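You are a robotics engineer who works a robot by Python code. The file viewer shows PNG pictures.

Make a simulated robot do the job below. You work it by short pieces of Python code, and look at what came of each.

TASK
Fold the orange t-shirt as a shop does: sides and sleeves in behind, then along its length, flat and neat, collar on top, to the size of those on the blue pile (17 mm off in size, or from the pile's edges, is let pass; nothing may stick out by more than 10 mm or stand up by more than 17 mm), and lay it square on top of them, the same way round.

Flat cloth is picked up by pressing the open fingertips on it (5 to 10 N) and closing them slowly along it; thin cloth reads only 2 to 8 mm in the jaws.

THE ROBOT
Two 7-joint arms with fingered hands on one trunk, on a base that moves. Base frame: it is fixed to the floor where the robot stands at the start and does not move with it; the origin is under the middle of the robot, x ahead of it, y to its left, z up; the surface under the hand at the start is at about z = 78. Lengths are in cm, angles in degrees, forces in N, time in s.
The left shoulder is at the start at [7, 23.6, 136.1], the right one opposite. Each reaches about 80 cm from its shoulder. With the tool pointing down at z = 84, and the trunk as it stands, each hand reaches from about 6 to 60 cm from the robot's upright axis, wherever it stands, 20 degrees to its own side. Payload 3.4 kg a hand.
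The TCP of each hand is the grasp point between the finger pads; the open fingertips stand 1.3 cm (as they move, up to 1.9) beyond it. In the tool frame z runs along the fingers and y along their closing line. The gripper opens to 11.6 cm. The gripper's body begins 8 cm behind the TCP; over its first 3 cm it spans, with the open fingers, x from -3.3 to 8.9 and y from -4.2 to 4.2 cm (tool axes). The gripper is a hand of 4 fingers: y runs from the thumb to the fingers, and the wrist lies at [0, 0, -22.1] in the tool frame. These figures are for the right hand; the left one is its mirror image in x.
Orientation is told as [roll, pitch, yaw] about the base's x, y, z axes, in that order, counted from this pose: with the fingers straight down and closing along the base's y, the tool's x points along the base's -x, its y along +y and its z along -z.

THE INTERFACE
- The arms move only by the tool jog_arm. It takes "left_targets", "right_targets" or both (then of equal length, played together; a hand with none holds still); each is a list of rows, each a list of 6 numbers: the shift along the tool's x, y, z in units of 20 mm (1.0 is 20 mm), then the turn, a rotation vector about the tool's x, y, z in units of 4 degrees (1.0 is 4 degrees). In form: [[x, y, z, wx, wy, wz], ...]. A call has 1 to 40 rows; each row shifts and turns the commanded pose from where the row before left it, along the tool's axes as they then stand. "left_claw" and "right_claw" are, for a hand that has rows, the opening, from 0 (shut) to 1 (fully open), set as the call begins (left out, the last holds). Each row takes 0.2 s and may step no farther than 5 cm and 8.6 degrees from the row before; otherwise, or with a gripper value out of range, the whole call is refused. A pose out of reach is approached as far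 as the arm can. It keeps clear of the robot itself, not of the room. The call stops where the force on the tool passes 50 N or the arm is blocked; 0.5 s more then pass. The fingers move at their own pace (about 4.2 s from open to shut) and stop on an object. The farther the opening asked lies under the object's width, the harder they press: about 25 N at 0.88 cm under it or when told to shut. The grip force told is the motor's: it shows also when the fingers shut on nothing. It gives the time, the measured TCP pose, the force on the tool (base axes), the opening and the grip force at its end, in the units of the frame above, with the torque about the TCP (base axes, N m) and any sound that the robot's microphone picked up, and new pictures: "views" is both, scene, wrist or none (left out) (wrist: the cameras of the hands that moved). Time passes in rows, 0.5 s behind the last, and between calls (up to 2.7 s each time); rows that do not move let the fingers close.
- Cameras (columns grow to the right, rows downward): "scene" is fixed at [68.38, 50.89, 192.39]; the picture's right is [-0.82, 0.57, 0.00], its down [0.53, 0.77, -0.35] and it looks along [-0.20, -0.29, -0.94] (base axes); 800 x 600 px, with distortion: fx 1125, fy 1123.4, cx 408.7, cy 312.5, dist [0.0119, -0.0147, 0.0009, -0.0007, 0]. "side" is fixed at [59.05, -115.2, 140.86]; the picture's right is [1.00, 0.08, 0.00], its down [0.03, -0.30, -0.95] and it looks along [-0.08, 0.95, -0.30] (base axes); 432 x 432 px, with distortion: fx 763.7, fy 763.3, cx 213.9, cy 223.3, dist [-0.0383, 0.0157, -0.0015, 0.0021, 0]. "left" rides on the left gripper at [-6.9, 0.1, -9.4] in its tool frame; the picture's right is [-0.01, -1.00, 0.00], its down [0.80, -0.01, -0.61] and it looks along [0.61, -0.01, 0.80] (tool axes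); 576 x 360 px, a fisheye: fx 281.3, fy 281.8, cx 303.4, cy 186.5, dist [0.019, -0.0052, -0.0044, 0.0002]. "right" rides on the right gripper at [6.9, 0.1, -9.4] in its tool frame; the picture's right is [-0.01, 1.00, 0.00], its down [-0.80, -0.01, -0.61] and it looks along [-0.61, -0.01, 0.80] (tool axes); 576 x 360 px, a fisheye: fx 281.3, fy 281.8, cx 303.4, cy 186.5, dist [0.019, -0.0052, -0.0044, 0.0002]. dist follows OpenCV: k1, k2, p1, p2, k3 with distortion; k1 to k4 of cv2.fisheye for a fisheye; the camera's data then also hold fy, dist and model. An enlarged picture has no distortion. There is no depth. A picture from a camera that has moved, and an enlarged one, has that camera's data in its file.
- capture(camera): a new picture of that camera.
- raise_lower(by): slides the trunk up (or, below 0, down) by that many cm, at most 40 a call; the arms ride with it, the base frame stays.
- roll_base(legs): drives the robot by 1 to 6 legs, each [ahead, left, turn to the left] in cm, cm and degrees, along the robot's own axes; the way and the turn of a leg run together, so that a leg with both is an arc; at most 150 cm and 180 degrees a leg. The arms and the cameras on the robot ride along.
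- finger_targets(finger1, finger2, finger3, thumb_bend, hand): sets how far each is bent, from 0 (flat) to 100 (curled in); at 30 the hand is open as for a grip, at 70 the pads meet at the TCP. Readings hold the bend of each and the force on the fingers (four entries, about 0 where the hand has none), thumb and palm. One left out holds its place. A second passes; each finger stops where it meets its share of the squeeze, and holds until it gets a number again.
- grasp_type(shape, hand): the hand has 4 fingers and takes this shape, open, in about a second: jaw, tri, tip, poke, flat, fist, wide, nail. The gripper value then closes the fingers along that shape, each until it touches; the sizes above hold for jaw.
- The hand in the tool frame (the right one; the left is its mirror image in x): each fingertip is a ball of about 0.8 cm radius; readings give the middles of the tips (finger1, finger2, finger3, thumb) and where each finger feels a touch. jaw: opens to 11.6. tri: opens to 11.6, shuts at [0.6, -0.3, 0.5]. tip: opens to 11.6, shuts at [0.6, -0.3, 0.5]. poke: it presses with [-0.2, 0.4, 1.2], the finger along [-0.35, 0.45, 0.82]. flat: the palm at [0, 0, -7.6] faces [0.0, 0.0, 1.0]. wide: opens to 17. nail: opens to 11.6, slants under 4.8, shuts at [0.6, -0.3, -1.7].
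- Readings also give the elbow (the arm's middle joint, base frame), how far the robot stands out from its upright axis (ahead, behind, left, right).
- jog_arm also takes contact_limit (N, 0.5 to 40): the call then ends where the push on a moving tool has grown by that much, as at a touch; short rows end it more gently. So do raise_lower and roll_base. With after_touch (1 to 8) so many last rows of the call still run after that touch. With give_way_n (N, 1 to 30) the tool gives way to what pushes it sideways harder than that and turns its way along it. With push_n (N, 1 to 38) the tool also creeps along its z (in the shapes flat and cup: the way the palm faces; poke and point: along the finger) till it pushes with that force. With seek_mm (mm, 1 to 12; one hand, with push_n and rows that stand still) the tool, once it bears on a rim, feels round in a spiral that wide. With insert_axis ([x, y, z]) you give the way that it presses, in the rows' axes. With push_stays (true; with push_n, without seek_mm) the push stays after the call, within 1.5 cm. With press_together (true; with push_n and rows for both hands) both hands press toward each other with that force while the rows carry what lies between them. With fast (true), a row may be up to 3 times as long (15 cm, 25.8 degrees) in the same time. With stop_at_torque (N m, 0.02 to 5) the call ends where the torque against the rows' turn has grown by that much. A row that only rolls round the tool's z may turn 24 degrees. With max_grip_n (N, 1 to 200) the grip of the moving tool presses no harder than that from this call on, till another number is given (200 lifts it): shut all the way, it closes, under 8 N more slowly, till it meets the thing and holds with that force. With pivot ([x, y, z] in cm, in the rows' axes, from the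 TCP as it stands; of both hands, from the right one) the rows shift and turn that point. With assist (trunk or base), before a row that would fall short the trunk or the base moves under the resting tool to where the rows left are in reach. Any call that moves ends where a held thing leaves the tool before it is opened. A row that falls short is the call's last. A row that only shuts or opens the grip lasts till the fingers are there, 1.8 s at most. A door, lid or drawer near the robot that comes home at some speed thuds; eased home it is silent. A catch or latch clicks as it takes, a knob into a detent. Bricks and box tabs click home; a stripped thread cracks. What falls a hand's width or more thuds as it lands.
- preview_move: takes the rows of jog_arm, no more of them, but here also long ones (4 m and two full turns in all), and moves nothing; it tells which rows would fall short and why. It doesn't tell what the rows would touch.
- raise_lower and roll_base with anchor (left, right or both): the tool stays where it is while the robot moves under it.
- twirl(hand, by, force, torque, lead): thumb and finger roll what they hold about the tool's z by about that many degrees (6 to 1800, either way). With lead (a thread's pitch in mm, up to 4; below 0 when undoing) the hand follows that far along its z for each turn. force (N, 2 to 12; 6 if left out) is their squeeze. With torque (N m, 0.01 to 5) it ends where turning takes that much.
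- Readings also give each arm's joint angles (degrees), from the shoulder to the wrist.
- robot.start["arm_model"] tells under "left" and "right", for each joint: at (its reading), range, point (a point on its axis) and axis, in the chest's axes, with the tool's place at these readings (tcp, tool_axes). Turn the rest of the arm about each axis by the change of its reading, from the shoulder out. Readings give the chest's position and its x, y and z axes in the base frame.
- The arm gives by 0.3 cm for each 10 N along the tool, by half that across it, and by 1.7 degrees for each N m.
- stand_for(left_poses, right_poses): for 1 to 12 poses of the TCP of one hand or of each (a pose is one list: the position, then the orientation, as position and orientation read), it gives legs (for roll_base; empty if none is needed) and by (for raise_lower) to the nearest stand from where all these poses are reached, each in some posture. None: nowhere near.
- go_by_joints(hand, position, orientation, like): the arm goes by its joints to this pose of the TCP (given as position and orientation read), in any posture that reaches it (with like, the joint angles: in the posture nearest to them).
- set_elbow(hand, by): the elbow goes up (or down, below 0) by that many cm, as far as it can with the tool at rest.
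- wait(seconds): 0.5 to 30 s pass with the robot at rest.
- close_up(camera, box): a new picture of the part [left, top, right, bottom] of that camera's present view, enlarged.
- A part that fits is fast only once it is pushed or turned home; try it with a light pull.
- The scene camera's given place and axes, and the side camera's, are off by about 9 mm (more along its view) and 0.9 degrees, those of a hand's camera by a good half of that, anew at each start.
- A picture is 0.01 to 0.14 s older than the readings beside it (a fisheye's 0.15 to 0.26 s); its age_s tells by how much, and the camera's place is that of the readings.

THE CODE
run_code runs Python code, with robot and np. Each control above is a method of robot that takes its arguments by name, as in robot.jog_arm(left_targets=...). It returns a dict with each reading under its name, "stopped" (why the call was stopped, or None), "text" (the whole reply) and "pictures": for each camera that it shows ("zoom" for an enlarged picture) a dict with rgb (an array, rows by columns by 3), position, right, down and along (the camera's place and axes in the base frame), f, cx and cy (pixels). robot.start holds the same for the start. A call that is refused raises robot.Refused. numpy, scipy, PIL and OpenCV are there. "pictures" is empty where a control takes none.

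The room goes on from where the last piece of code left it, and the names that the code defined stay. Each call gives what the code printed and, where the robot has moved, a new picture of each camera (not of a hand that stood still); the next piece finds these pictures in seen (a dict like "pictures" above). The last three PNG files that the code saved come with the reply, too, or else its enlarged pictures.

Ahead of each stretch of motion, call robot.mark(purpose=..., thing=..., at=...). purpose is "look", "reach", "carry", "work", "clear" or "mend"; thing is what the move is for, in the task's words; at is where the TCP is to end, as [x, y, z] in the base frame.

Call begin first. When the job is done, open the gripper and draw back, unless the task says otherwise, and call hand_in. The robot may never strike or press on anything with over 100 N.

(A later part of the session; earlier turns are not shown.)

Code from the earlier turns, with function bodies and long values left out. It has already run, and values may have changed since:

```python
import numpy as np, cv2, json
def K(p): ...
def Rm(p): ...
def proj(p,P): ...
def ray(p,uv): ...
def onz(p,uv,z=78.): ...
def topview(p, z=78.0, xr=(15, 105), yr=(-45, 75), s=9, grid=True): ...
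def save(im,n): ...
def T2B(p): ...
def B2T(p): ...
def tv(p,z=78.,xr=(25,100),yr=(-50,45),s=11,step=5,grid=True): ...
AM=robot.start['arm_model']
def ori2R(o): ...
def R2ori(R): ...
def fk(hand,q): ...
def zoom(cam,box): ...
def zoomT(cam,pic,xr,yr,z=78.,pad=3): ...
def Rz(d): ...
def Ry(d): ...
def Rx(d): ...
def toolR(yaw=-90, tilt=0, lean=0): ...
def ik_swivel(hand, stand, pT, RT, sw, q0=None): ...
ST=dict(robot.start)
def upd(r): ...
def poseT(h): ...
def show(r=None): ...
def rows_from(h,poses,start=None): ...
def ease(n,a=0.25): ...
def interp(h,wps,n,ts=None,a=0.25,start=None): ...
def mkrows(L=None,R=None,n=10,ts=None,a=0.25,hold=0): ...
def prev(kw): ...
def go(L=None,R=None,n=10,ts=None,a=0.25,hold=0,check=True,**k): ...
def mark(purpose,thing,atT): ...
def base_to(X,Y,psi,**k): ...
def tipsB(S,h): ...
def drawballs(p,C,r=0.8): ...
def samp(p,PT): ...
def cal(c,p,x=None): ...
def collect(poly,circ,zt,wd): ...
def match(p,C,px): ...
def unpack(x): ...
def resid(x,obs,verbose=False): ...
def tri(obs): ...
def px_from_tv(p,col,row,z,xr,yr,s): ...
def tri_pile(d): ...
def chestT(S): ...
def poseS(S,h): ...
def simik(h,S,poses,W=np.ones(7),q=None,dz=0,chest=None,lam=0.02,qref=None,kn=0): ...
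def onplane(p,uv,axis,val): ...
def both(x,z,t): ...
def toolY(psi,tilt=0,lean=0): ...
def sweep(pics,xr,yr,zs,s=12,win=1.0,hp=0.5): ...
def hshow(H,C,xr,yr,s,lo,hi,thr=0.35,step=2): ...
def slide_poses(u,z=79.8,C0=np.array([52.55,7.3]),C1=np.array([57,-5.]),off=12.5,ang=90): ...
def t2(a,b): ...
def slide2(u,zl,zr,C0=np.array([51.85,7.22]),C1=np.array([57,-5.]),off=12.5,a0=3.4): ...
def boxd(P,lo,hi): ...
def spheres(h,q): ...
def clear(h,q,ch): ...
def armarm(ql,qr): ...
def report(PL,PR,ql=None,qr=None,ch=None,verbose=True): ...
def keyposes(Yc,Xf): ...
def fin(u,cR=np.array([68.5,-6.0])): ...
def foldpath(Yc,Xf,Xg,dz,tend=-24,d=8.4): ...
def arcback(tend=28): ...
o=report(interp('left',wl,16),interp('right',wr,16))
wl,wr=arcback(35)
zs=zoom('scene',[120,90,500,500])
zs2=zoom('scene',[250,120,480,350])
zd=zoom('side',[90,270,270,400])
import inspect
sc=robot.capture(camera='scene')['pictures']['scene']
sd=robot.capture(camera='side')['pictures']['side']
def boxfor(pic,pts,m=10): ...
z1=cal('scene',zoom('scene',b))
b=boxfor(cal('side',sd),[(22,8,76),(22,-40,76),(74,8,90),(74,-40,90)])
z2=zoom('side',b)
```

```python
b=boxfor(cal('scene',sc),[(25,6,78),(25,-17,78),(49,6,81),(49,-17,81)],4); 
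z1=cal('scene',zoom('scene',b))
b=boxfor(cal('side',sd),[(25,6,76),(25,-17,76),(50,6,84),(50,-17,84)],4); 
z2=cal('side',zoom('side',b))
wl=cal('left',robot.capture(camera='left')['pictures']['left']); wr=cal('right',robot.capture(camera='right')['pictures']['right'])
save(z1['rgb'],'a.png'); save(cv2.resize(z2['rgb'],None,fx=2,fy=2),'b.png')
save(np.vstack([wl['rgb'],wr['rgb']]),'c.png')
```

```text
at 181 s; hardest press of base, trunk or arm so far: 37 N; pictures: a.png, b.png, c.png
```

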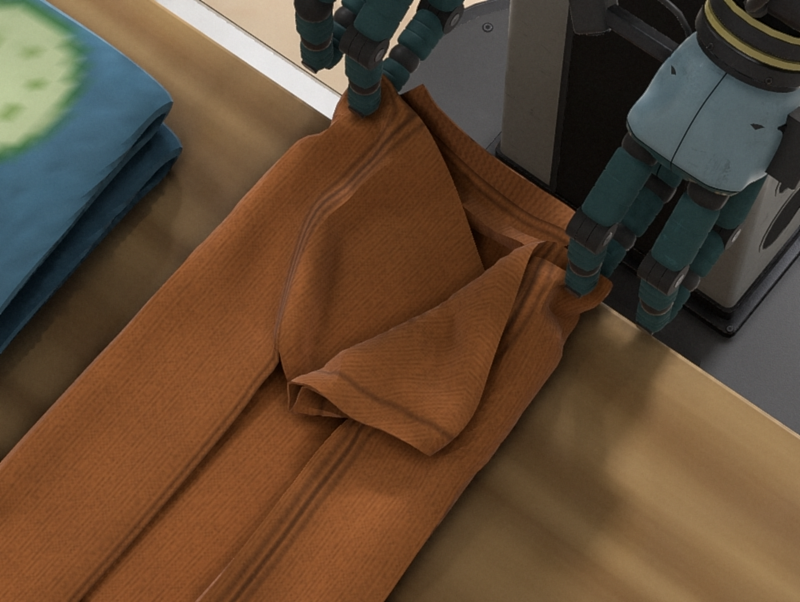

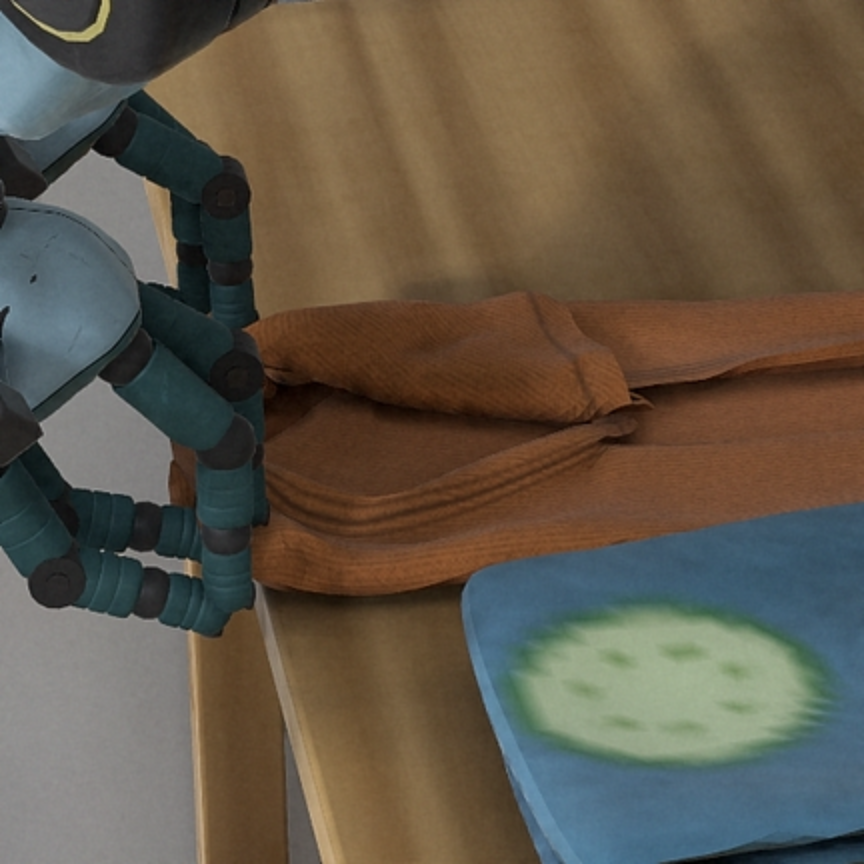

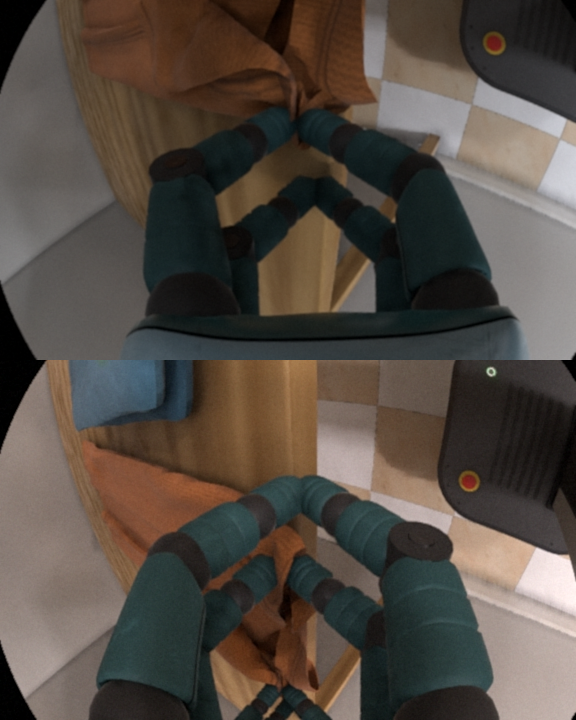

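```python
xr=(28,50); yr=(-18,6)
H,C=sweep([z1,z2,wl],xr,yr,np.arange(78,83,0.1),s=14,win=1.2)
save(hshow(H,C,xr,yr,14,78,82,thr=0.25),'a.png')
save(tv(z1,z=80,xr=xr,yr=yr,s=28,step=2),'b.png')
for nm,a,b_ in [('cuff left corner',(437,456),(528/2,293/2)),('cuff right',(290,381),(628/2,402/2)),('top apex',(538,242),(265/2,362/2)),('armpit1',(277,358),(625/2,425/2))]:
    print(nm,tri([(z1,a),(z2,b_)]))
```

```text
cuff left corner (array([43.27,  1.47, 80.5 ]), [0.34, 0.34])
cuff right (array([44.86, -6.67, 80.04]), [0.13, 0.13])
top apex (array([32.44, -1.68, 80.71]), [0.68, 0.68])
armpit1 (array([44.38, -8.  , 79.9 ]), [0.24, 0.24])
at 181 s; hardest press of base, trunk or arm so far: 37 N; pictures: a.png, b.png
```

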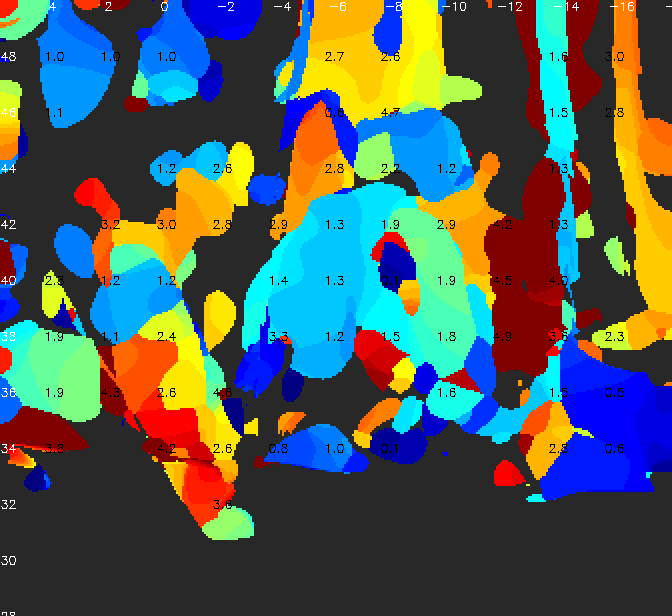

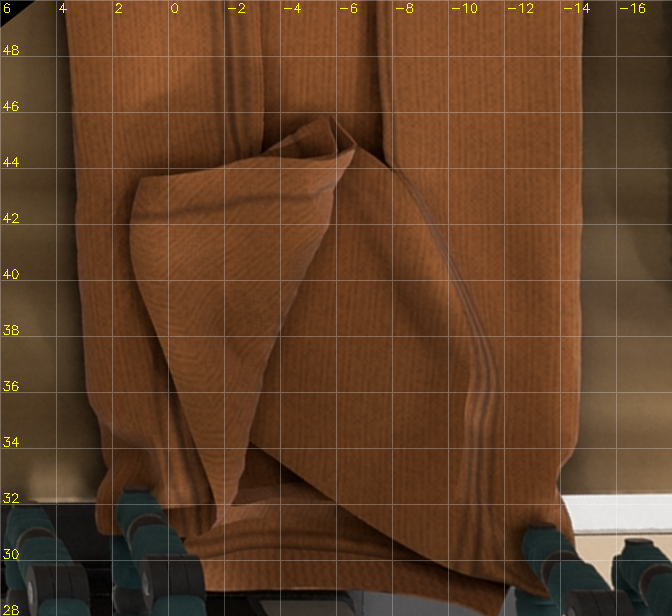

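```python
print(np.array(AM['left']['range']).T, np.array(AM['right']['range']).T)
pl,Rl=poseT('left'); pr,Rr=poseT('right')
L=[(pl+[-1.8,0.8,1.6],Rl),(pl+[-1.5,0.5,6.0],toolR(-90,35))]
R=[(pr+[-1.6,-1.0,1.8],Rr),(pr+[-1.0,-3,6.5],toolR(90,33))]
o=report(interp('left',L,8),interp('right',R,8))
# hem pinch candidates
for Xr,Yr,zc in [(10.2,-12.2,125),(14,-12.2,128),(17,-12.2,125),(17,-9,125),(20,-9,128),(20,-9,133),(23,-9,137)]:
    ch=(np.array([Xr,Yr,zc])+(chestT(ST)[0]-np.array([10.21,-12.24,137.57])),chestT(ST)[1])
    print(Xr,Yr,zc)
    PL=interp('left',[([45,2,88],toolR(-90,20)),([68.3,1.5,83],toolR(-90,0,-3)),([68.3,1.5,79.5],toolR(-90,0,-3))],25)
    PR=interp('right',[([45,-16,88],toolR(90,20)),([67.3,-14.3,83],toolR(90,0,3)),([67.3,-14.3,79.5],toolR(90,0,3))],25)
    o=report(PL[8:],PR[8:],ch=ch)
```

```text
[[ -66.  -23. -147.    2. -164. -115. -172.]
 [ 170.  147.  147.  144.  164.  115.  172.]] [[ -66.  -23. -147.    2. -164. -115. -172.]
 [ 170.  147.  147.  144.  164.  115.  172.]]
left end [-27.  47. -62. 120. -44. -62.  90.] elbow [  9.02  29.53 118.83] err 0.0 lim j4 24 {'torso': 10.8, 'col': 6.7, 'wall': 5.5, 'table': 9.9, 'pile': 18.2}
right end [  31.   22. -122.  113.  -14.  -94.  -61.] elbow [ 28.91 -44.31 114.24] err 0.0 lim j6 21 {'torso': 6.9, 'col': 4.6, 'wall': 51.1, 'table': 10.6, 'pile': 12.0}
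arm-arm 4.1
10.2 -12.2 125
left end [ 52.   2. -40.  32.  36. -78.  18.] elbow [ 40.04  10.41 110.06] err 6.2 lim j4 8 {'torso': 4.8, 'col': 16.7, 'wall': 5.6, 'table': 8.3, 'pile': 15.1}
right end [  63.  -14.  -76.   16.   66.  -67. -153.] elbow [ 40.32 -27.03 113.84] err 5.8 lim j2 0 {'torso': 1.7, 'col': 16.0, 'wall': 47.4, 'table': 9.0, 'pile': 7.5}
arm-arm 0.9
14 -12.2 128
left end [ 42.   8. -41.  48.  35. -79.  23.] elbow [ 40.66  13.11 109.12] err 2.0 lim j4 6 {'torso': 3.8, 'col': 16.6, 'wall': 5.5, 'table': 8.3, 'pile': 16.3}
right end [  57.   -7.  -79.   27.   64.  -67. -144.] elbow [ 43.58 -29.97 114.07] err 1.6 lim j2 16 {'torso': 3.0, 'col': 17.1, 'wall': 51.0, 'table': 8.3, 'pile': 8.5}
arm-arm 2.6
17 -12.2 125
left end [ 34.  14. -39.  68.  33. -89.  29.] elbow [ 40.96  15.93 104.1 ] err 3.5 lim j4 0 {'torso': 0.6, 'col': 15.1, 'wall': 4.7, 'table': 8.3, 'pile': 16.1}
right end [  55.    6.  -77.   56.   58.  -75. -131.] elbow [ 46.54 -36.24 109.75] err 3.1 lim j4 12 {'torso': -0.2, 'col': 14.0, 'wall': 51.0, 'table': 8.3, 'pile': 8.5}
arm-arm 2.6
17 -9 125
left end [ 34.   7. -36.  66.  27. -90.  29.] elbow [ 41.03  16.16 103.69] err 3.9 lim j4 2 {'torso': 0.5, 'col': 14.1, 'wall': 4.2, 'table': 8.3, 'pile': 16.3}
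right end [  56.   13.  -81.   62.   62.  -74. -131.] elbow [ 46.7  -36.15 110.34] err 3.5 lim j4 7 {'torso': 0.0, 'col': 13.8, 'wall': 51.0, 'table': 8.3, 'pile': 8.5}
arm-arm 2.6
20 -9 128
left end [ 28.  10. -38.  70.  27. -87.  31.] elbow [ 41.71  17.17 105.11] err 0.7 lim j4 3 {'torso': -0.4, 'col': 12.7, 'wall': 4.7, 'table': 8.3, 'pile': 16.3}
right end [  54.   15.  -85.   66.   61.  -70. -126.] elbow [ 48.7  -37.19 112.12] err 0.3 lim j4 8 {'torso': -0.8, 'col': 12.5, 'wall': 51.0, 'table': 8.3, 'pile': 8.5}
arm-arm 2.6
20 -9 133
left end [ 30.   8. -42.  58.  28. -76.  29.] elbow [ 42.41  16.11 110.47] err 0.0 lim j4 12 {'torso': 3.8, 'col': 12.9, 'wall': 5.2, 'table': 8.3, 'pile': 16.3}
right end [  52.    9.  -90.   53.   64.  -62. -131.] elbow [ 48.33 -34.38 116.13] err 0.0 lim j4 17 {'torso': 3.9, 'col': 12.6, 'wall': 51.0, 'table': 8.3, 'pile': 8.5}
arm-arm 2.6
23 -9 137
left end [ 26.   9. -45.  56.  28. -70.  31.] elbow [ 43.78  16.39 113.45] err 0.0 lim j4 18 {'torso': 6.0, 'col': 10.2, 'wall': 5.3, 'table': 8.3, 'pile': 16.3}
right end [  49.    8.  -94.   51.   63.  -56. -128.] elbow [ 50.17 -33.98 118.71] err 0.0 lim j4 23 {'torso': 6.2, 'col': 9.6, 'wall': 51.0, 'table': 8.3, 'pile': 8.5}
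arm-arm 2.6
at 181 s; hardest press of base, trunk or arm so far: 37 N; pictures: none, as the robot has not moved
```

```python
mark('clear','orange t-shirt',pl+[-1.0,0.5,6.0])
PL=[(pl,Rl)]*3+interp('left',[(pl+[-1.6,0.7,1.6],Rl),(pl+[-1.0,0.5,6.0],toolR(-90,40))],7,ts=[1,2.4])
PR=[(pr,Rr)]*3+interp('right',[(pr+[-1.4,-0.9,1.9],Rr),(pr+[-0.5,-1.0,6.0],toolR(90,40))],7,ts=[1,2.4])
o=report(PL,PR)
kw=dict(left_targets=rows_from('left',PL),right_targets=rows_from('right',PR))
if prev(kw):
    r=upd(robot.jog_arm(**kw,left_claw=0.233,right_claw=0.233)); show(r)
    print([l for l in r['text'].split('\n') if 'fingertips' in l])
    sc=robot.capture(camera='scene')['pictures']['scene']
    b=boxfor(cal('scene',sc),[(25,6,78),(25,-17,78),(49,6,81),(49,-17,81)],4); z1=cal('scene',zoom('scene',b))
    b=boxfor(cal('side',sd),[(25,6,76),(25,-17,76),(50,6,84),(50,-17,84)],4); z2=cal('side',zoom('side',b))
    save(tv(z1,z=79.5,xr=(24,50),yr=(-19,7),s=28,step=2),'a.png'); save(cv2.resize(z2['rgb'],None,fx=2,fy=2),'b.png')
```

```text
left end [-28.  46. -62. 117. -52. -61.  95.] elbow [  8.58  29.14 118.64] err 0.0 lim j4 27 {'torso': 10.7, 'col': 5.9, 'wall': 5.9, 'table': 9.6, 'pile': 17.9}
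right end [  28.   16. -123.  105.  -19.  -97.  -59.] elbow [ 28.06 -41.57 113.05] err 0.0 lim j6 18 {'torso': 6.9, 'col': 4.1, 'wall': 51.0, 'table': 10.3, 'pile': 11.7}
arm-arm 3.9
preview: every row is in reach
t 184.5 base T [ 10.21 -12.24] psi -0.5 chest z 137.58
left T [29.59  3.65 86.43] ori [ 39.8   0.1 -90. ] F [-0.55 -1.4  -0.8 ] w 2.78 gf 0.0 elbow [  8.89  29.18 118.6 ] q [-28.  46. -63. 117. -52. -62.  96.]
right T [ 29.02 -15.9   86.46] ori [-40.    0.2  89.9] F [-0.17  0.79 -0.2 ] w 2.64 gf 0.0 elbow [ 28.08 -41.61 113.  ] q [  27.   17. -123.  105.  -20.  -98.  -60.]
['left_fingertips: [[-1.91, 2.14, 0.5], [1.87, 2.07, 0.53], [1.89, -2.12, 0.47], [-1.77, -2.17, 0.32]]', 'right_fingertips: [[1.92, 2.05, 0.47], [-1.92, 2.19, 0.57], [-1.91, -2.21, 0.55], [1.88, -2.03, 0.54]]']
at 184 s; hardest press of base, trunk or arm so far: 37 N; pictures: scene, right, left, side, a.png, b.png
```

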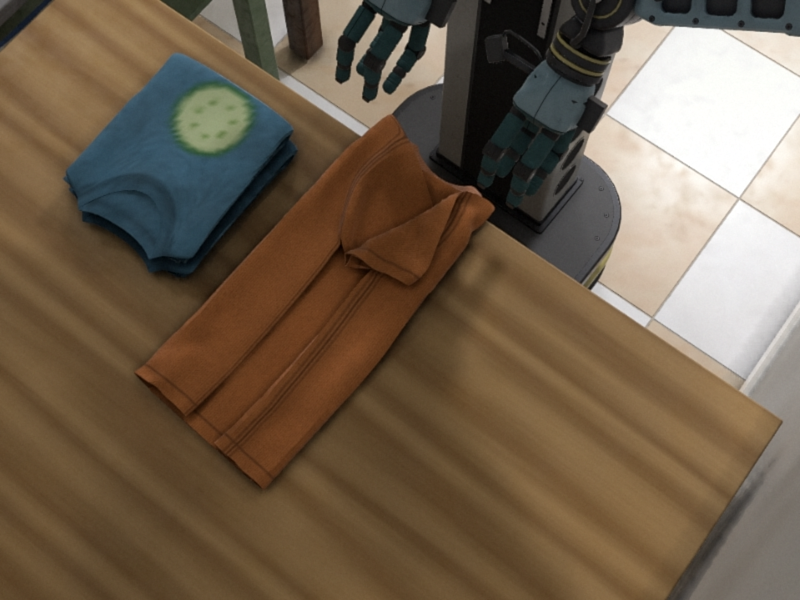

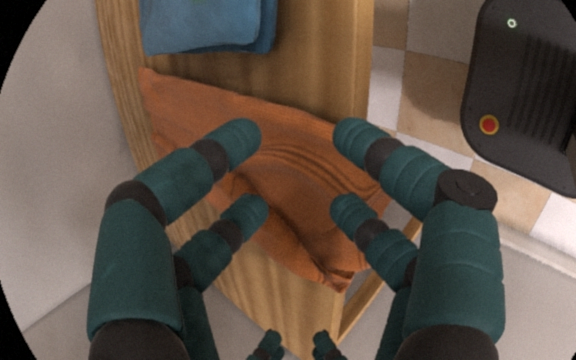

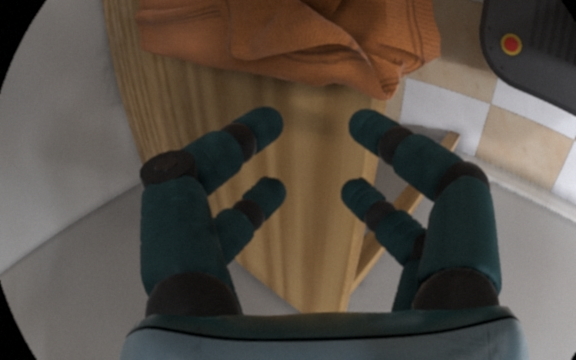

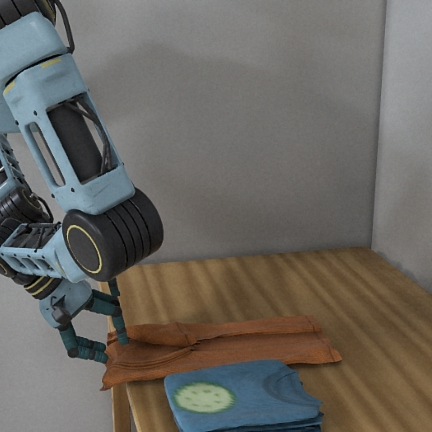

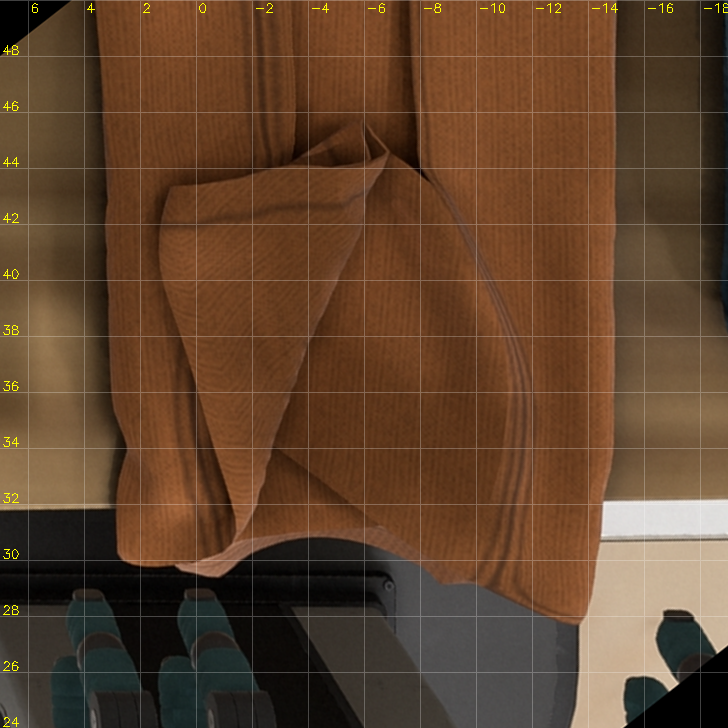

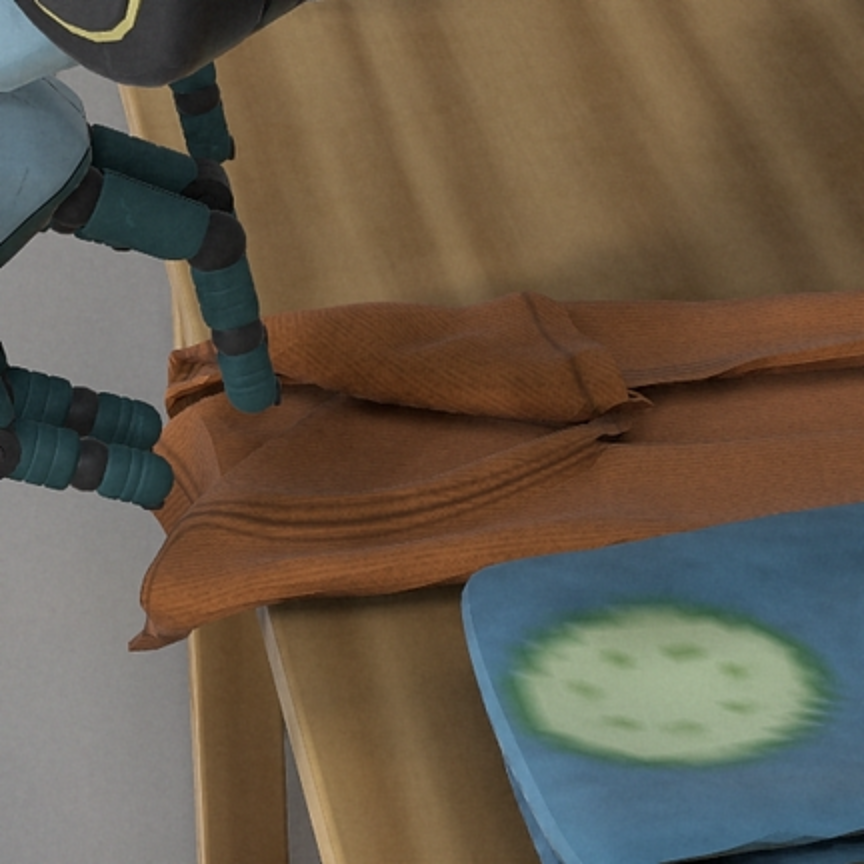

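```python
S1=dict(seen)
b=boxfor(cal('side',sd),[(35,-38,77.5),(61,-38,77.5),(35,-19,82),(61,-19,82)],3); zb=cal('side',zoom('side',b))
save(cv2.resize(np.uint8(np.clip((zb['rgb']/255.)**0.7*300,0,255)),None,fx=2,fy=2,interpolation=cv2.INTER_CUBIC),'a.png')
b=boxfor(cal('scene',sc),[(52,-38,78),(61,-38,82),(52,-17,78),(61,-17,78)],3); zc=cal('scene',zoom('scene',b))
save(np.uint8(np.clip((zc['rgb']/255.)**0.7*300,0,255)),'b.png')
b=boxfor(cal('side',sd),[(24,6,73),(24,-17,73),(38,6,82),(38,-17,82)],2); z3=cal('side',zoom('side',b))
save(cv2.resize(z3['rgb'],None,fx=2,fy=2,interpolation=cv2.INTER_CUBIC),'c.png')
```

```text
at 184 s; hardest press of base, trunk or arm so far: 37 N; pictures: a.png, b.png, c.png
```

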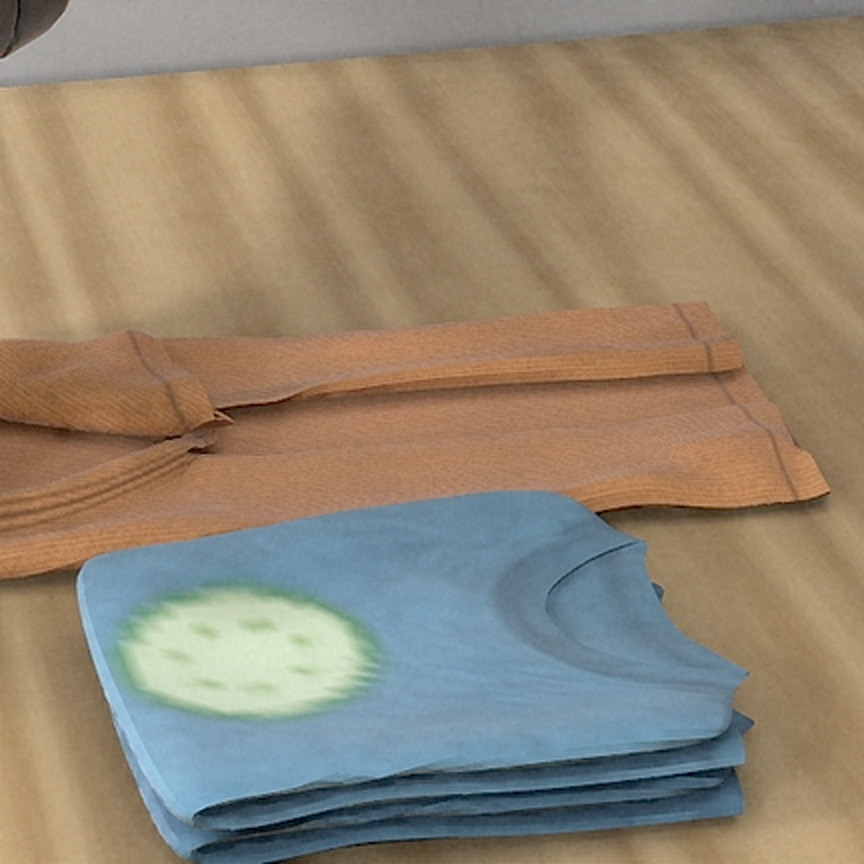

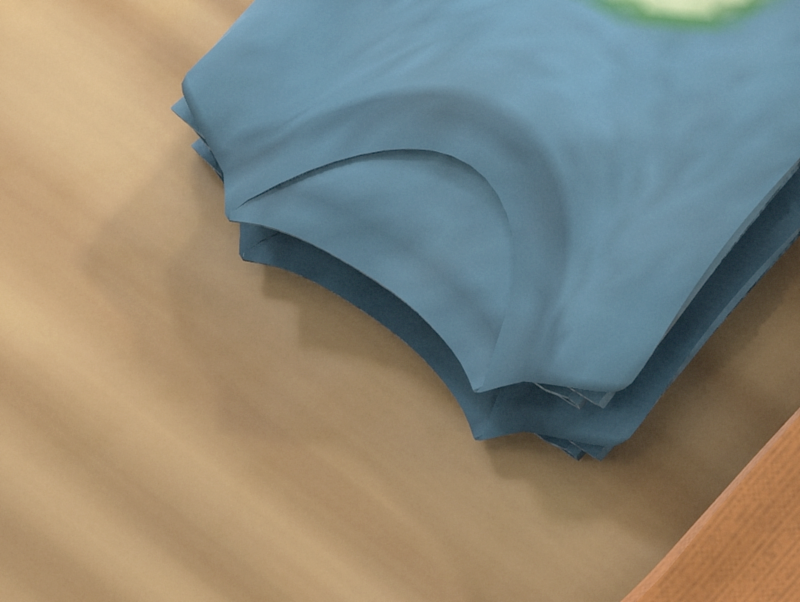

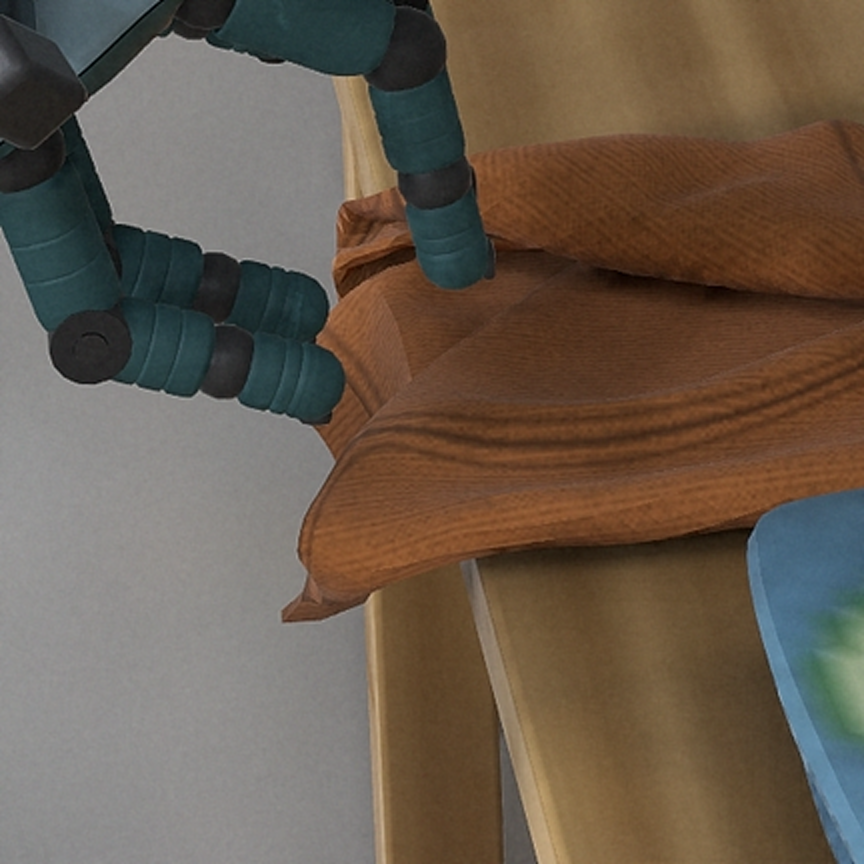

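```python
b=boxfor(cal('scene',sc),[(25,5,78),(25,-16,78),(37,5,80),(37,-16,80)],2); z4=cal('scene',zoom('scene',b))
zl=cal('left',zoom('left',[250,0,490,150])); zr=cal('right',zoom('right',[220,110,420,310]))
save(z4['rgb'],'a.png'); save(np.uint8(np.clip((zl['rgb']/255.)**0.8*290,0,255)),'b.png'); save(zr['rgb'],'c.png'); print(zl['rgb'].shape,zr['rgb'].shape)
```

```text
(576, 576, 3) (576, 576, 3)
at 184 s; hardest press of base, trunk or arm so far: 37 N; pictures: a.png, b.png, c.png
```

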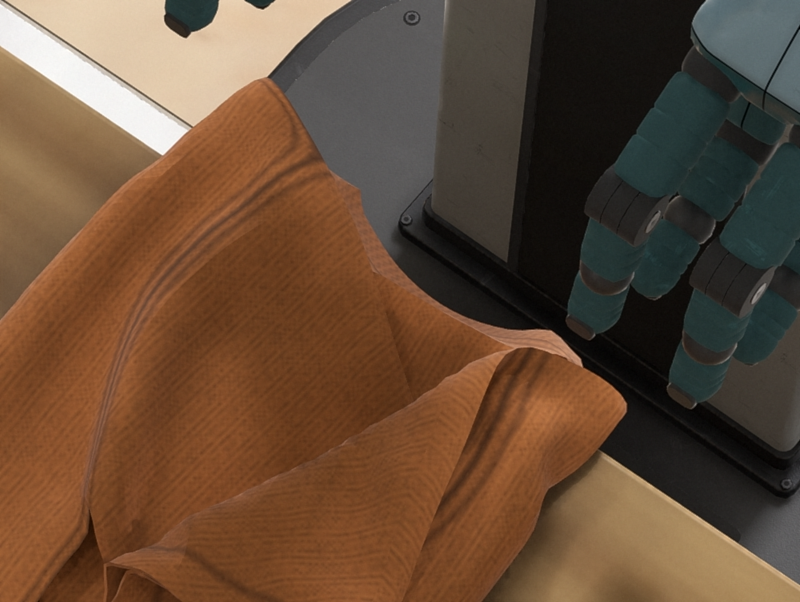

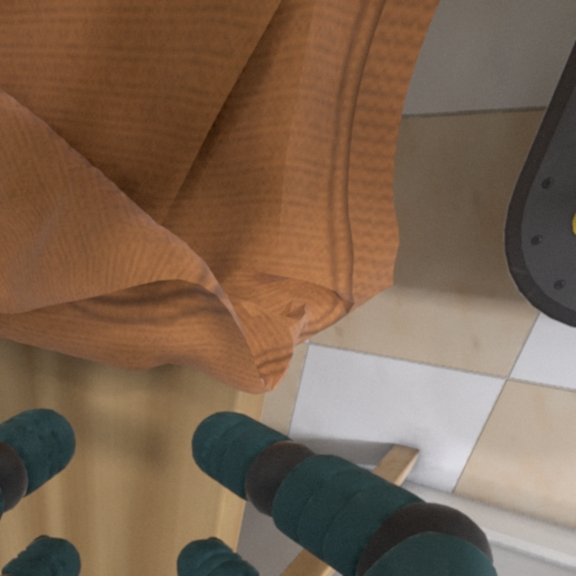

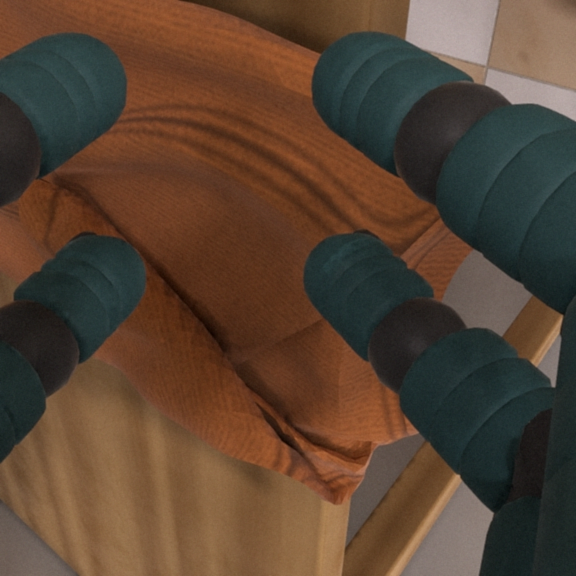

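```python
print('L shoulder',tri([(z4,(626,407)),(zl,(266,392)),(zr,(340,504))]), tri([(z4,(626,407)),(zl,(266,392)),(z3,(341/2,208/2))]))
print('L collar corner',tri([(z4,(551,331)),(zl,(392,288))]),tri([(z4,(575,356)),(zl,(352,307))]))
print('R shoulder',tri([(z4,(268,79)),(z3,(308/2,590/2))]))
for y in(-11.5,-12.3,-13): print('R tip',y,onplane.__doc__, )
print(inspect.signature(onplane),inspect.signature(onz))
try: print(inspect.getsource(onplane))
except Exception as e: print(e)
print('L notch',tri([(z4,(547,487)),(zl,(165,365))]))
for z in(78.3,78.6,79.0):
    print(z,[np.round(onz(z4,p,z),2) for p in[(547,487),(525,540),(487,600),(163,157),(125,187),(60,258),(2,318)]])
```

```text
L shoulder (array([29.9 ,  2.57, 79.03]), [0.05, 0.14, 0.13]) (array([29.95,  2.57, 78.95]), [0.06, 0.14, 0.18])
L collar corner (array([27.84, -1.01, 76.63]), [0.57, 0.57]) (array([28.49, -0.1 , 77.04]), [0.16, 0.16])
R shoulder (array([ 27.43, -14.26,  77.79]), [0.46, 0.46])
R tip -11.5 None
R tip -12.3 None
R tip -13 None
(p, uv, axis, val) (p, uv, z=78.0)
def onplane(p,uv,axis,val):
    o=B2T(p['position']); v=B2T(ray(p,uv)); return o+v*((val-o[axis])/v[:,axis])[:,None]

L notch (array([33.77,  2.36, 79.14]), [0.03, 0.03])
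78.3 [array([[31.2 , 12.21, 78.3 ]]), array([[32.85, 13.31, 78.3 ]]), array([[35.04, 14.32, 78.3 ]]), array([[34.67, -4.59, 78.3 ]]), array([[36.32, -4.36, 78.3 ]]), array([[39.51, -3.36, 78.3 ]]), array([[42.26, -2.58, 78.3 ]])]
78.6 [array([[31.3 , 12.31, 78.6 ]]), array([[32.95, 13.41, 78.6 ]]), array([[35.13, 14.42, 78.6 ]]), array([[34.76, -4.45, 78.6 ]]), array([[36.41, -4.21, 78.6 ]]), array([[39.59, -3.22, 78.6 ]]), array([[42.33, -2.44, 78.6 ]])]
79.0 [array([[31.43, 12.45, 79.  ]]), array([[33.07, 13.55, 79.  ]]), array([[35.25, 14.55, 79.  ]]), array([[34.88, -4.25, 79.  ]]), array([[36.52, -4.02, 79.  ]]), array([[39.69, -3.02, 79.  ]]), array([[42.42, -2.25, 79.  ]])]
at 184 s; hardest press of base, trunk or arm so far: 37 N; pictures: none, as the robot has not moved
```

```python
for z in(78.5,79.0):
    print(z,[np.round(onplane(z4,p,2,z)[0,:2],2) for p in[(547,487),(525,540),(487,600),(163,157),(125,187),(60,258),(2,318)]])
print('R tip',[onplane(z3,(283/2,621/2),1,y)[0] for y in(-11,-12,-13,-14)])
b=boxfor(cal('scene',sc),[(24,8,78),(24,-20,78),(74,8,78),(74,-20,78)]); z1=cal('scene',zoom('scene',b))
s=20; xr=(24,74); yr=(-18,7)
im=tv(z1,z=78.7,xr=xr,yr=yr,s=s,grid=False).astype(float); m=(im[...,0]>1.62*im[...,1])&(im[...,0]>50)
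for x in list(range(29,70,3))+[68]:
    c=np.where(m[int((xr[1]-x)*s)])[0]
    if len(c): print(x,'L %.2f R %.2f w %.2f c %.2f'%(yr[1]-c.min()/s,yr[1]-c.max()/s,(c.max()-c.min())/s,yr[1]-(c.max()+c.min())/2/s))
for y in (2.5,1,-0.4,-3,-6,-9,-12.4,-14,-15.2):
    c=np.where(m[:,int((yr[1]-y)*s)])[0]; print('hem at',y,'%.2f'%(xr[1]-c.min()/s))
```

```text
78.5 [array([33.52,  2.19]), array([35.42,  2.74]), array([37.81,  3.04]), array([ 31.72, -14.84]), array([ 33.36, -15.12]), array([ 36.7 , -15.14]), array([ 39.54, -15.23])]
79.0 [array([33.72,  2.3 ]), array([35.62,  2.85]), array([38.  ,  3.15]), array([ 31.94, -14.65]), array([ 33.57, -14.93]), array([ 36.89, -14.95]), array([ 39.73, -15.04])]
R tip [array([ 27.42, -11.  ,  75.01]), array([ 27.37, -12.  ,  75.57]), array([ 27.32, -13.  ,  76.14]), array([ 27.27, -14.  ,  76.7 ])]
29 L -10.85 R -14.20 w 3.35 c -12.52
32 L 2.45 R -14.65 w 17.10 c -6.10
35 L 2.55 R -15.00 w 17.55 c -6.22
38 L 2.75 R -14.90 w 17.65 c -6.07
41 L 3.05 R -14.95 w 18.00 c -5.95
44 L 2.90 R -15.10 w 18.00 c -6.10
47 L 3.20 R -15.05 w 18.25 c -5.93
50 L 3.45 R -15.05 w 18.50 c -5.80
53 L 3.40 R -15.10 w 18.50 c -5.85
56 L 3.40 R -15.45 w 18.85 c -6.03
59 L 3.20 R -15.00 w 18.20 c -5.90
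62 L 3.05 R -15.25 w 18.30 c -6.10
65 L 2.90 R -15.30 w 18.20 c -6.20
68 L 2.85 R -15.60 w 18.45 c -6.38
68 L 2.85 R -15.60 w 18.45 c -6.38
hem at 2.5 69.80
hem at 1 69.80
hem at -0.4 69.75
hem at -3 69.40
hem at -6 69.45
hem at -9 69.25
hem at -12.4 68.95
hem at -14 68.50
hem at -15.2 68.60
at 184 s; hardest press of base, trunk or arm so far: 37 N; pictures: 281_zoom.png
```

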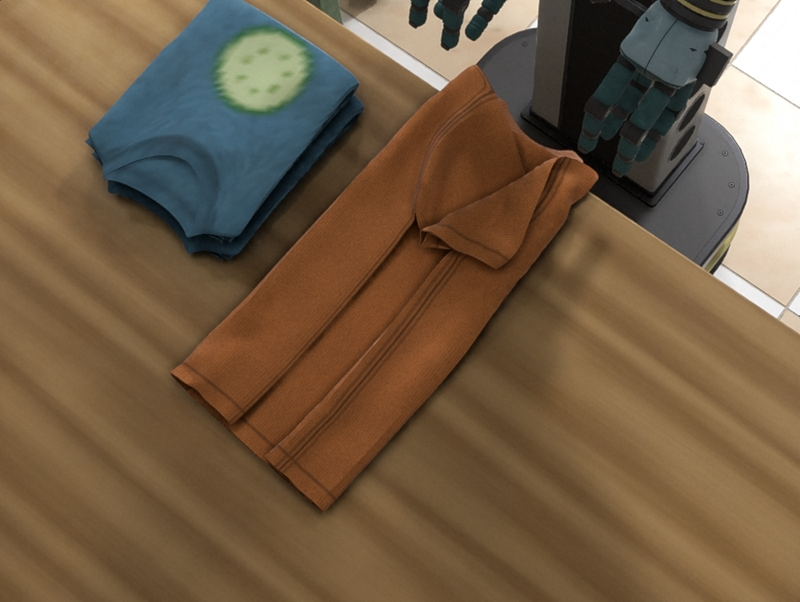

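```python
RLp=Rz(-21)@toolR(-90,49); RRp=Rz(8)@toolR(90,49)
pL1=np.array([40.3,-1.8,82.0]); pR1=np.array([39.6,-13.3,81.8])
PL=interp('left',[(pL1+[-1.5,0.5,4.2],Rz(-16)@toolR(-90,47)),(pL1+[0,0,2.0],RLp)],9,ts=[2.4,3.4])
PR=interp('right',[(pR1+[-1.5,-0.5,4.2],Rz(6)@toolR(90,47)),(pR1+[0,0,2.0],RRp)],9,ts=[2.4,3.4])
o=report(PL+[(pL1,RLp)],PR+[(pR1,RRp)])
```

```text
left end [-10.  39. -64.  98. -54. -37.  90.] elbow [ 14.33  26.26 114.83] err 0.0 lim j4 27 {'torso': 10.6, 'col': 6.4, 'wall': 5.9, 'table': 7.0, 'pile': 13.6}
right end [  33.   12. -122.   85.  -23.  -79.  -59.] elbow [ 30.57 -39.33 113.96] err 0.0 lim j6 18 {'torso': 6.7, 'col': 4.7, 'wall': 50.6, 'table': 6.8, 'pile': 5.4}
arm-arm 1.2
at 184 s; hardest press of base, trunk or arm so far: 37 N; pictures: none, as the robot has not moved
```

```python
RRp=Rz(11)@toolR(90,49); pR1=np.array([39.8,-13.4,81.8])
PL=interp('left',[(pL1+[-1.5,0.5,4.2],Rz(-16)@toolR(-90,47)),(pL1+[0,0,2.2],RLp)],8,ts=[2.4,3.4])
PR=interp('right',[(pR1+[-1.5,-0.6,4.2],Rz(8)@toolR(90,47)),(pR1+[0,0,2.2],RRp)],8,ts=[2.4,3.4])
o=report(PL+[(pL1,RLp)],PR+[(pR1,RRp)])
kw=dict(left_targets=rows_from('left',PL),right_targets=rows_from('right',PR))
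if o['aa']>1.4 and prev(kw):
    mark('work','orange t-shirt',pL1)
    r=upd(robot.jog_arm(**kw)); show(r)
    def vert(h,dzs):
        p,R=poseT(h); return [[float(v) for v in np.r_[R.T@np.array([0,0,dz])/2,0,0,0]] for dz in dzs]
    dz=[-0.5]*3+[-0.35]*4+[1.5,1.8]
    r=upd(robot.jog_arm(left_targets=vert('left',dz),right_targets=vert('right',dz),contact_limit=7,after_touch=2)); show(r)
    print(r['text'][:500])
    def look_sleeves():
        global z1,z2
        b=boxfor(cal('scene',sc),[(25,6,78),(25,-17,78),(49,6,81),(49,-17,81)],4); z1=cal('scene',zoom('scene',b))
        b=boxfor(cal('side',sd),[(25,6,76),(25,-17,76),(50,6,84),(50,-17,84)],4); z2=cal('side',zoom('side',b))
        save(z1['rgb'],'a.png'); save(cv2.resize(z2['rgb'],None,fx=2,fy=2),'b.png')
    look_sleeves()
```

```text
left end [-10.  39. -64.  98. -54. -37.  90.] elbow [ 14.33  26.26 114.83] err 0.0 lim j4 27 {'torso': 10.6, 'col': 6.5, 'wall': 6.0, 'table': 7.0, 'pile': 13.6}
right end [  35.   13. -124.   86.  -24.  -77.  -60.] elbow [ 31.06 -39.96 114.35] err 0.0 lim j6 19 {'torso': 6.9, 'col': 4.9, 'wall': 51.2, 'table': 6.8, 'pile': 5.1}
arm-arm 1.7
preview: every row is in reach
t 186.8 base T [ 10.21 -12.24] psi -0.5 chest z 137.52
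left T [40.37 -1.82 84.23] ori [  49.1    0.  -110.8] F [-1.26 -0.33 -1.4 ] w 2.78 gf 0.1 elbow [ 14.54  27.48 115.5 ] q [-10.  42. -64. 104. -51. -40.  86.]
right T [ 39.8  -13.4   83.98] ori [-49.   -0.2 101. ] F [-0.33  0.94 -0.7 ] w 2.64 gf 0.1 elbow [ 32.12 -40.8  114.9 ] q [  37.   15. -124.   93.  -23.  -80.  -61.]
t 190.0 base T [ 10.21 -12.24] psi -0.5 chest z 137.52
left T [40.32 -1.81 84.55] ori [  49.     0.  -110.8] F [-0.91 -0.87 -1.6 ] w 2.64 gf 0.0 elbow [ 14.26  27.57 115.6 ] q [-11.  42. -64. 105. -50. -40.  85.]
right T [ 39.8  -13.4   84.38] ori [-48.9  -0.1 100.9] F [ 0.18  0.57 -0.9 ] w 2.61 gf 0.0 elbow [ 32.04 -41.08 114.9 ] q [  37.   16. -123.   94.  -23.  -80.  -62.]
time_s: 190.0
left_position: [38.96, 10.53, 84.55]
left_orientation: [49.0, 0.0, -93.1]
left_force: [-0.6, -1.1, -1.6]
left_torque: [0.05, -0.25, 0.18]
left_gripper_width: 2.64
left_gripper_force: 0.0
left_shape: jaw
left_bend: [61.0, 61.0, 61.0, 61.0]
left_finger forces: [0.0, 0.0, 0.0, 0.1, 0.0, 0.1]
left_fingertips: [[-1.91, 2.14, 0.5], [1.87, 2.07, 0.53], [1.89, -2.12, 0.47], [-1.79, -2.18, 0.52]]
left_joint angles: [-11.3, 41.9, -63.5, 105.0, -50.5, -40.1, 85.2]
left_elbow: [5.2, 30.6, 115.
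at 190 s; hardest press of base, trunk or arm so far: 37 N; pictures: scene, right, left, side, a.png, b.png
```

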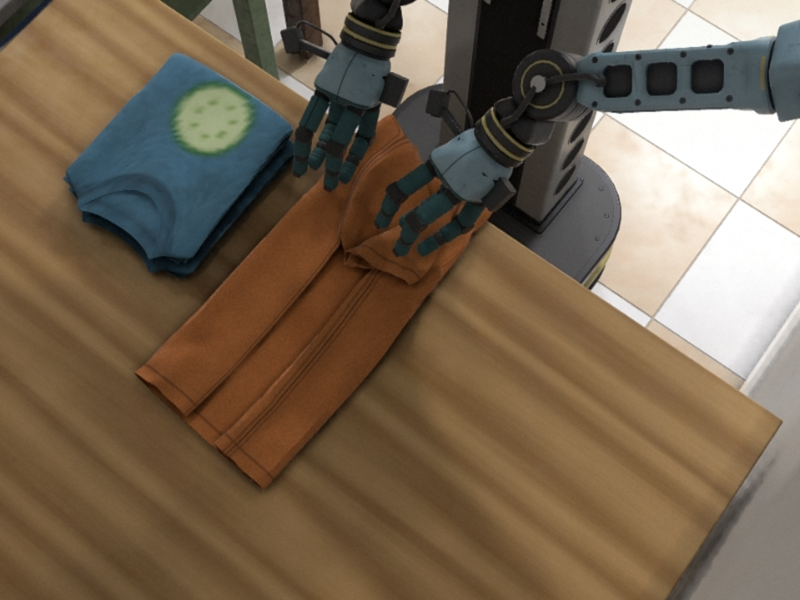

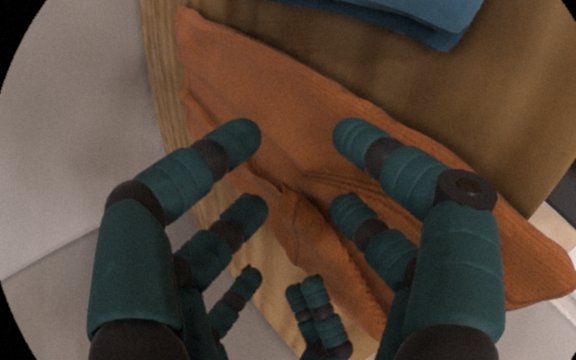

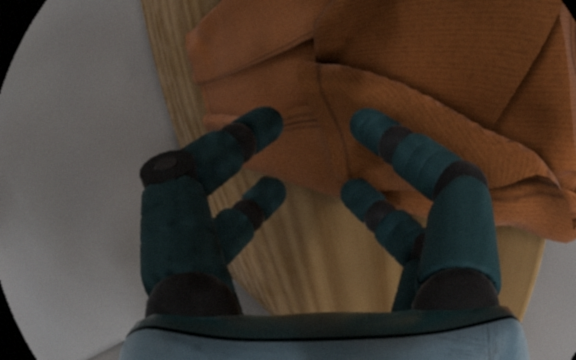

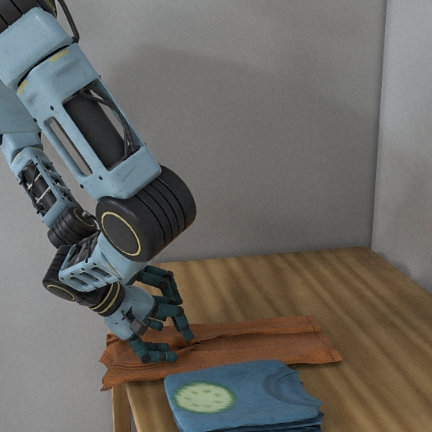

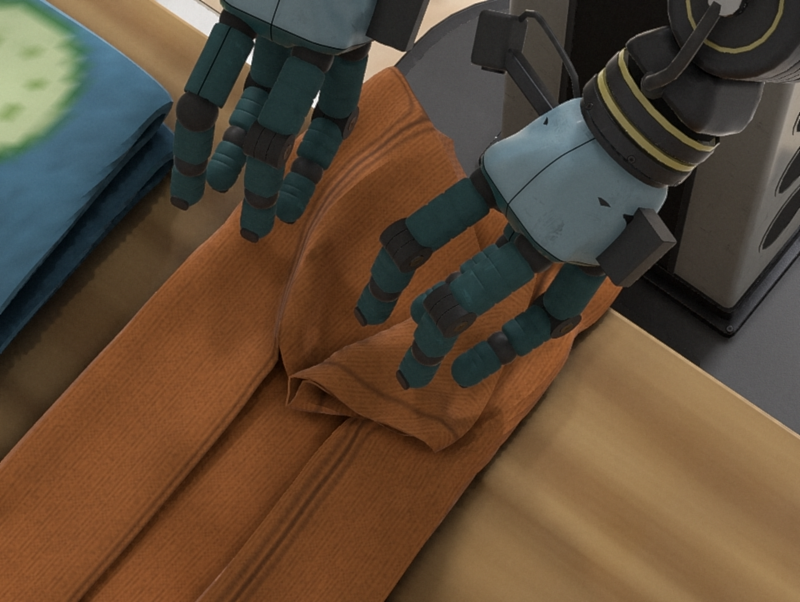

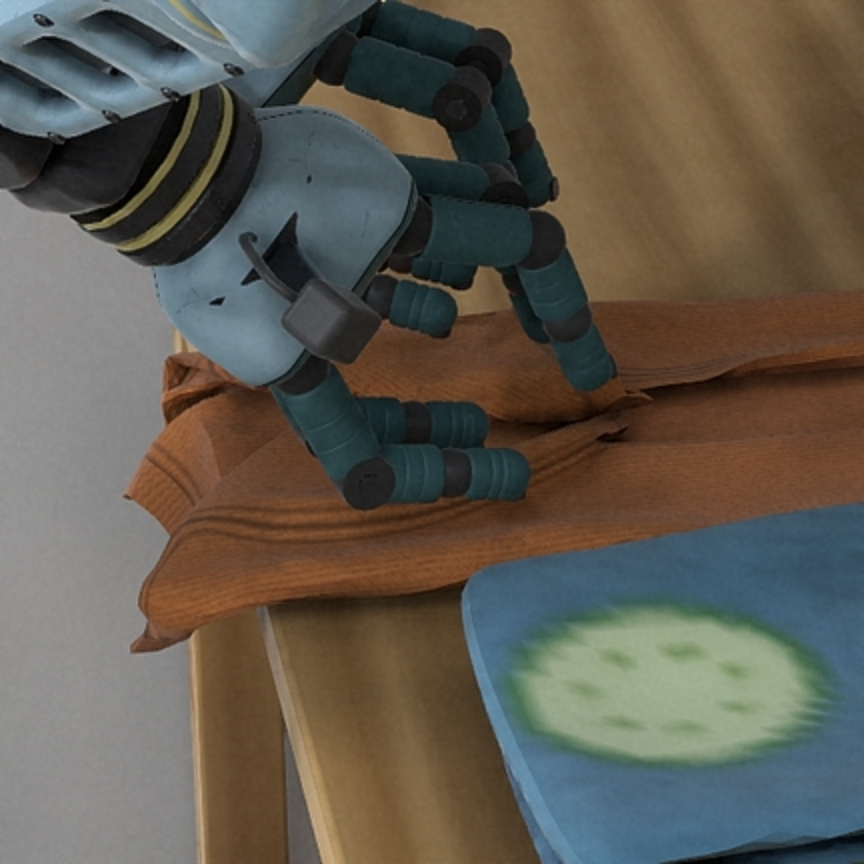

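```python
print(r['stopped'], r['text'][-400:])
wl=cal('left',seen['left']); wr=cal('right',seen['right'])
zl=cal('left',zoom('left',[290,0,576,250]))
save(np.uint8(np.clip((zl['rgb']/255.)**0.8*300,0,255)),'a.png')
xr=(30,48); yr=(-14,5)
H,C=sweep([z1,zl],xr,yr,np.arange(78,82,0.1),s=16,win=1.4)
save(hshow(H,C,xr,yr,16,78,82,thr=0.3),'b.png')
print(tri([(z1,(290,377)),(z2,(628/2,397/2))]),tri([(z1,(288,408)),(z2,(651/2,400/2))]))
```

```text
None of: [300.0, -220.0]
right joints allow a turn about the tool's z of: [290.0, -130.0]
trunk travel left (down, up): [-88.2, 5.8]
robot x, y, heading: [13.45, -8.56, 17.2]
stands out: [34.0, 26.0, 47.0, 36.0]
chest position: [13.63, -8.61, 137.52]
chest axes: [[0.9535, 0.3014, -0.001], [-0.3014, 0.9535, -0.0005], [0.0008, 0.0008, 1.0]]
hardest press of base, trunk or arm so far: 37 N
stops so far: 2
(array([44.81, -6.74, 80.27]), [0.16, 0.16]) (array([45.85, -5.97, 79.66]), [0.08, 0.08])
at 190 s; hardest press of base, trunk or arm so far: 37 N; pictures: a.png, b.png
```

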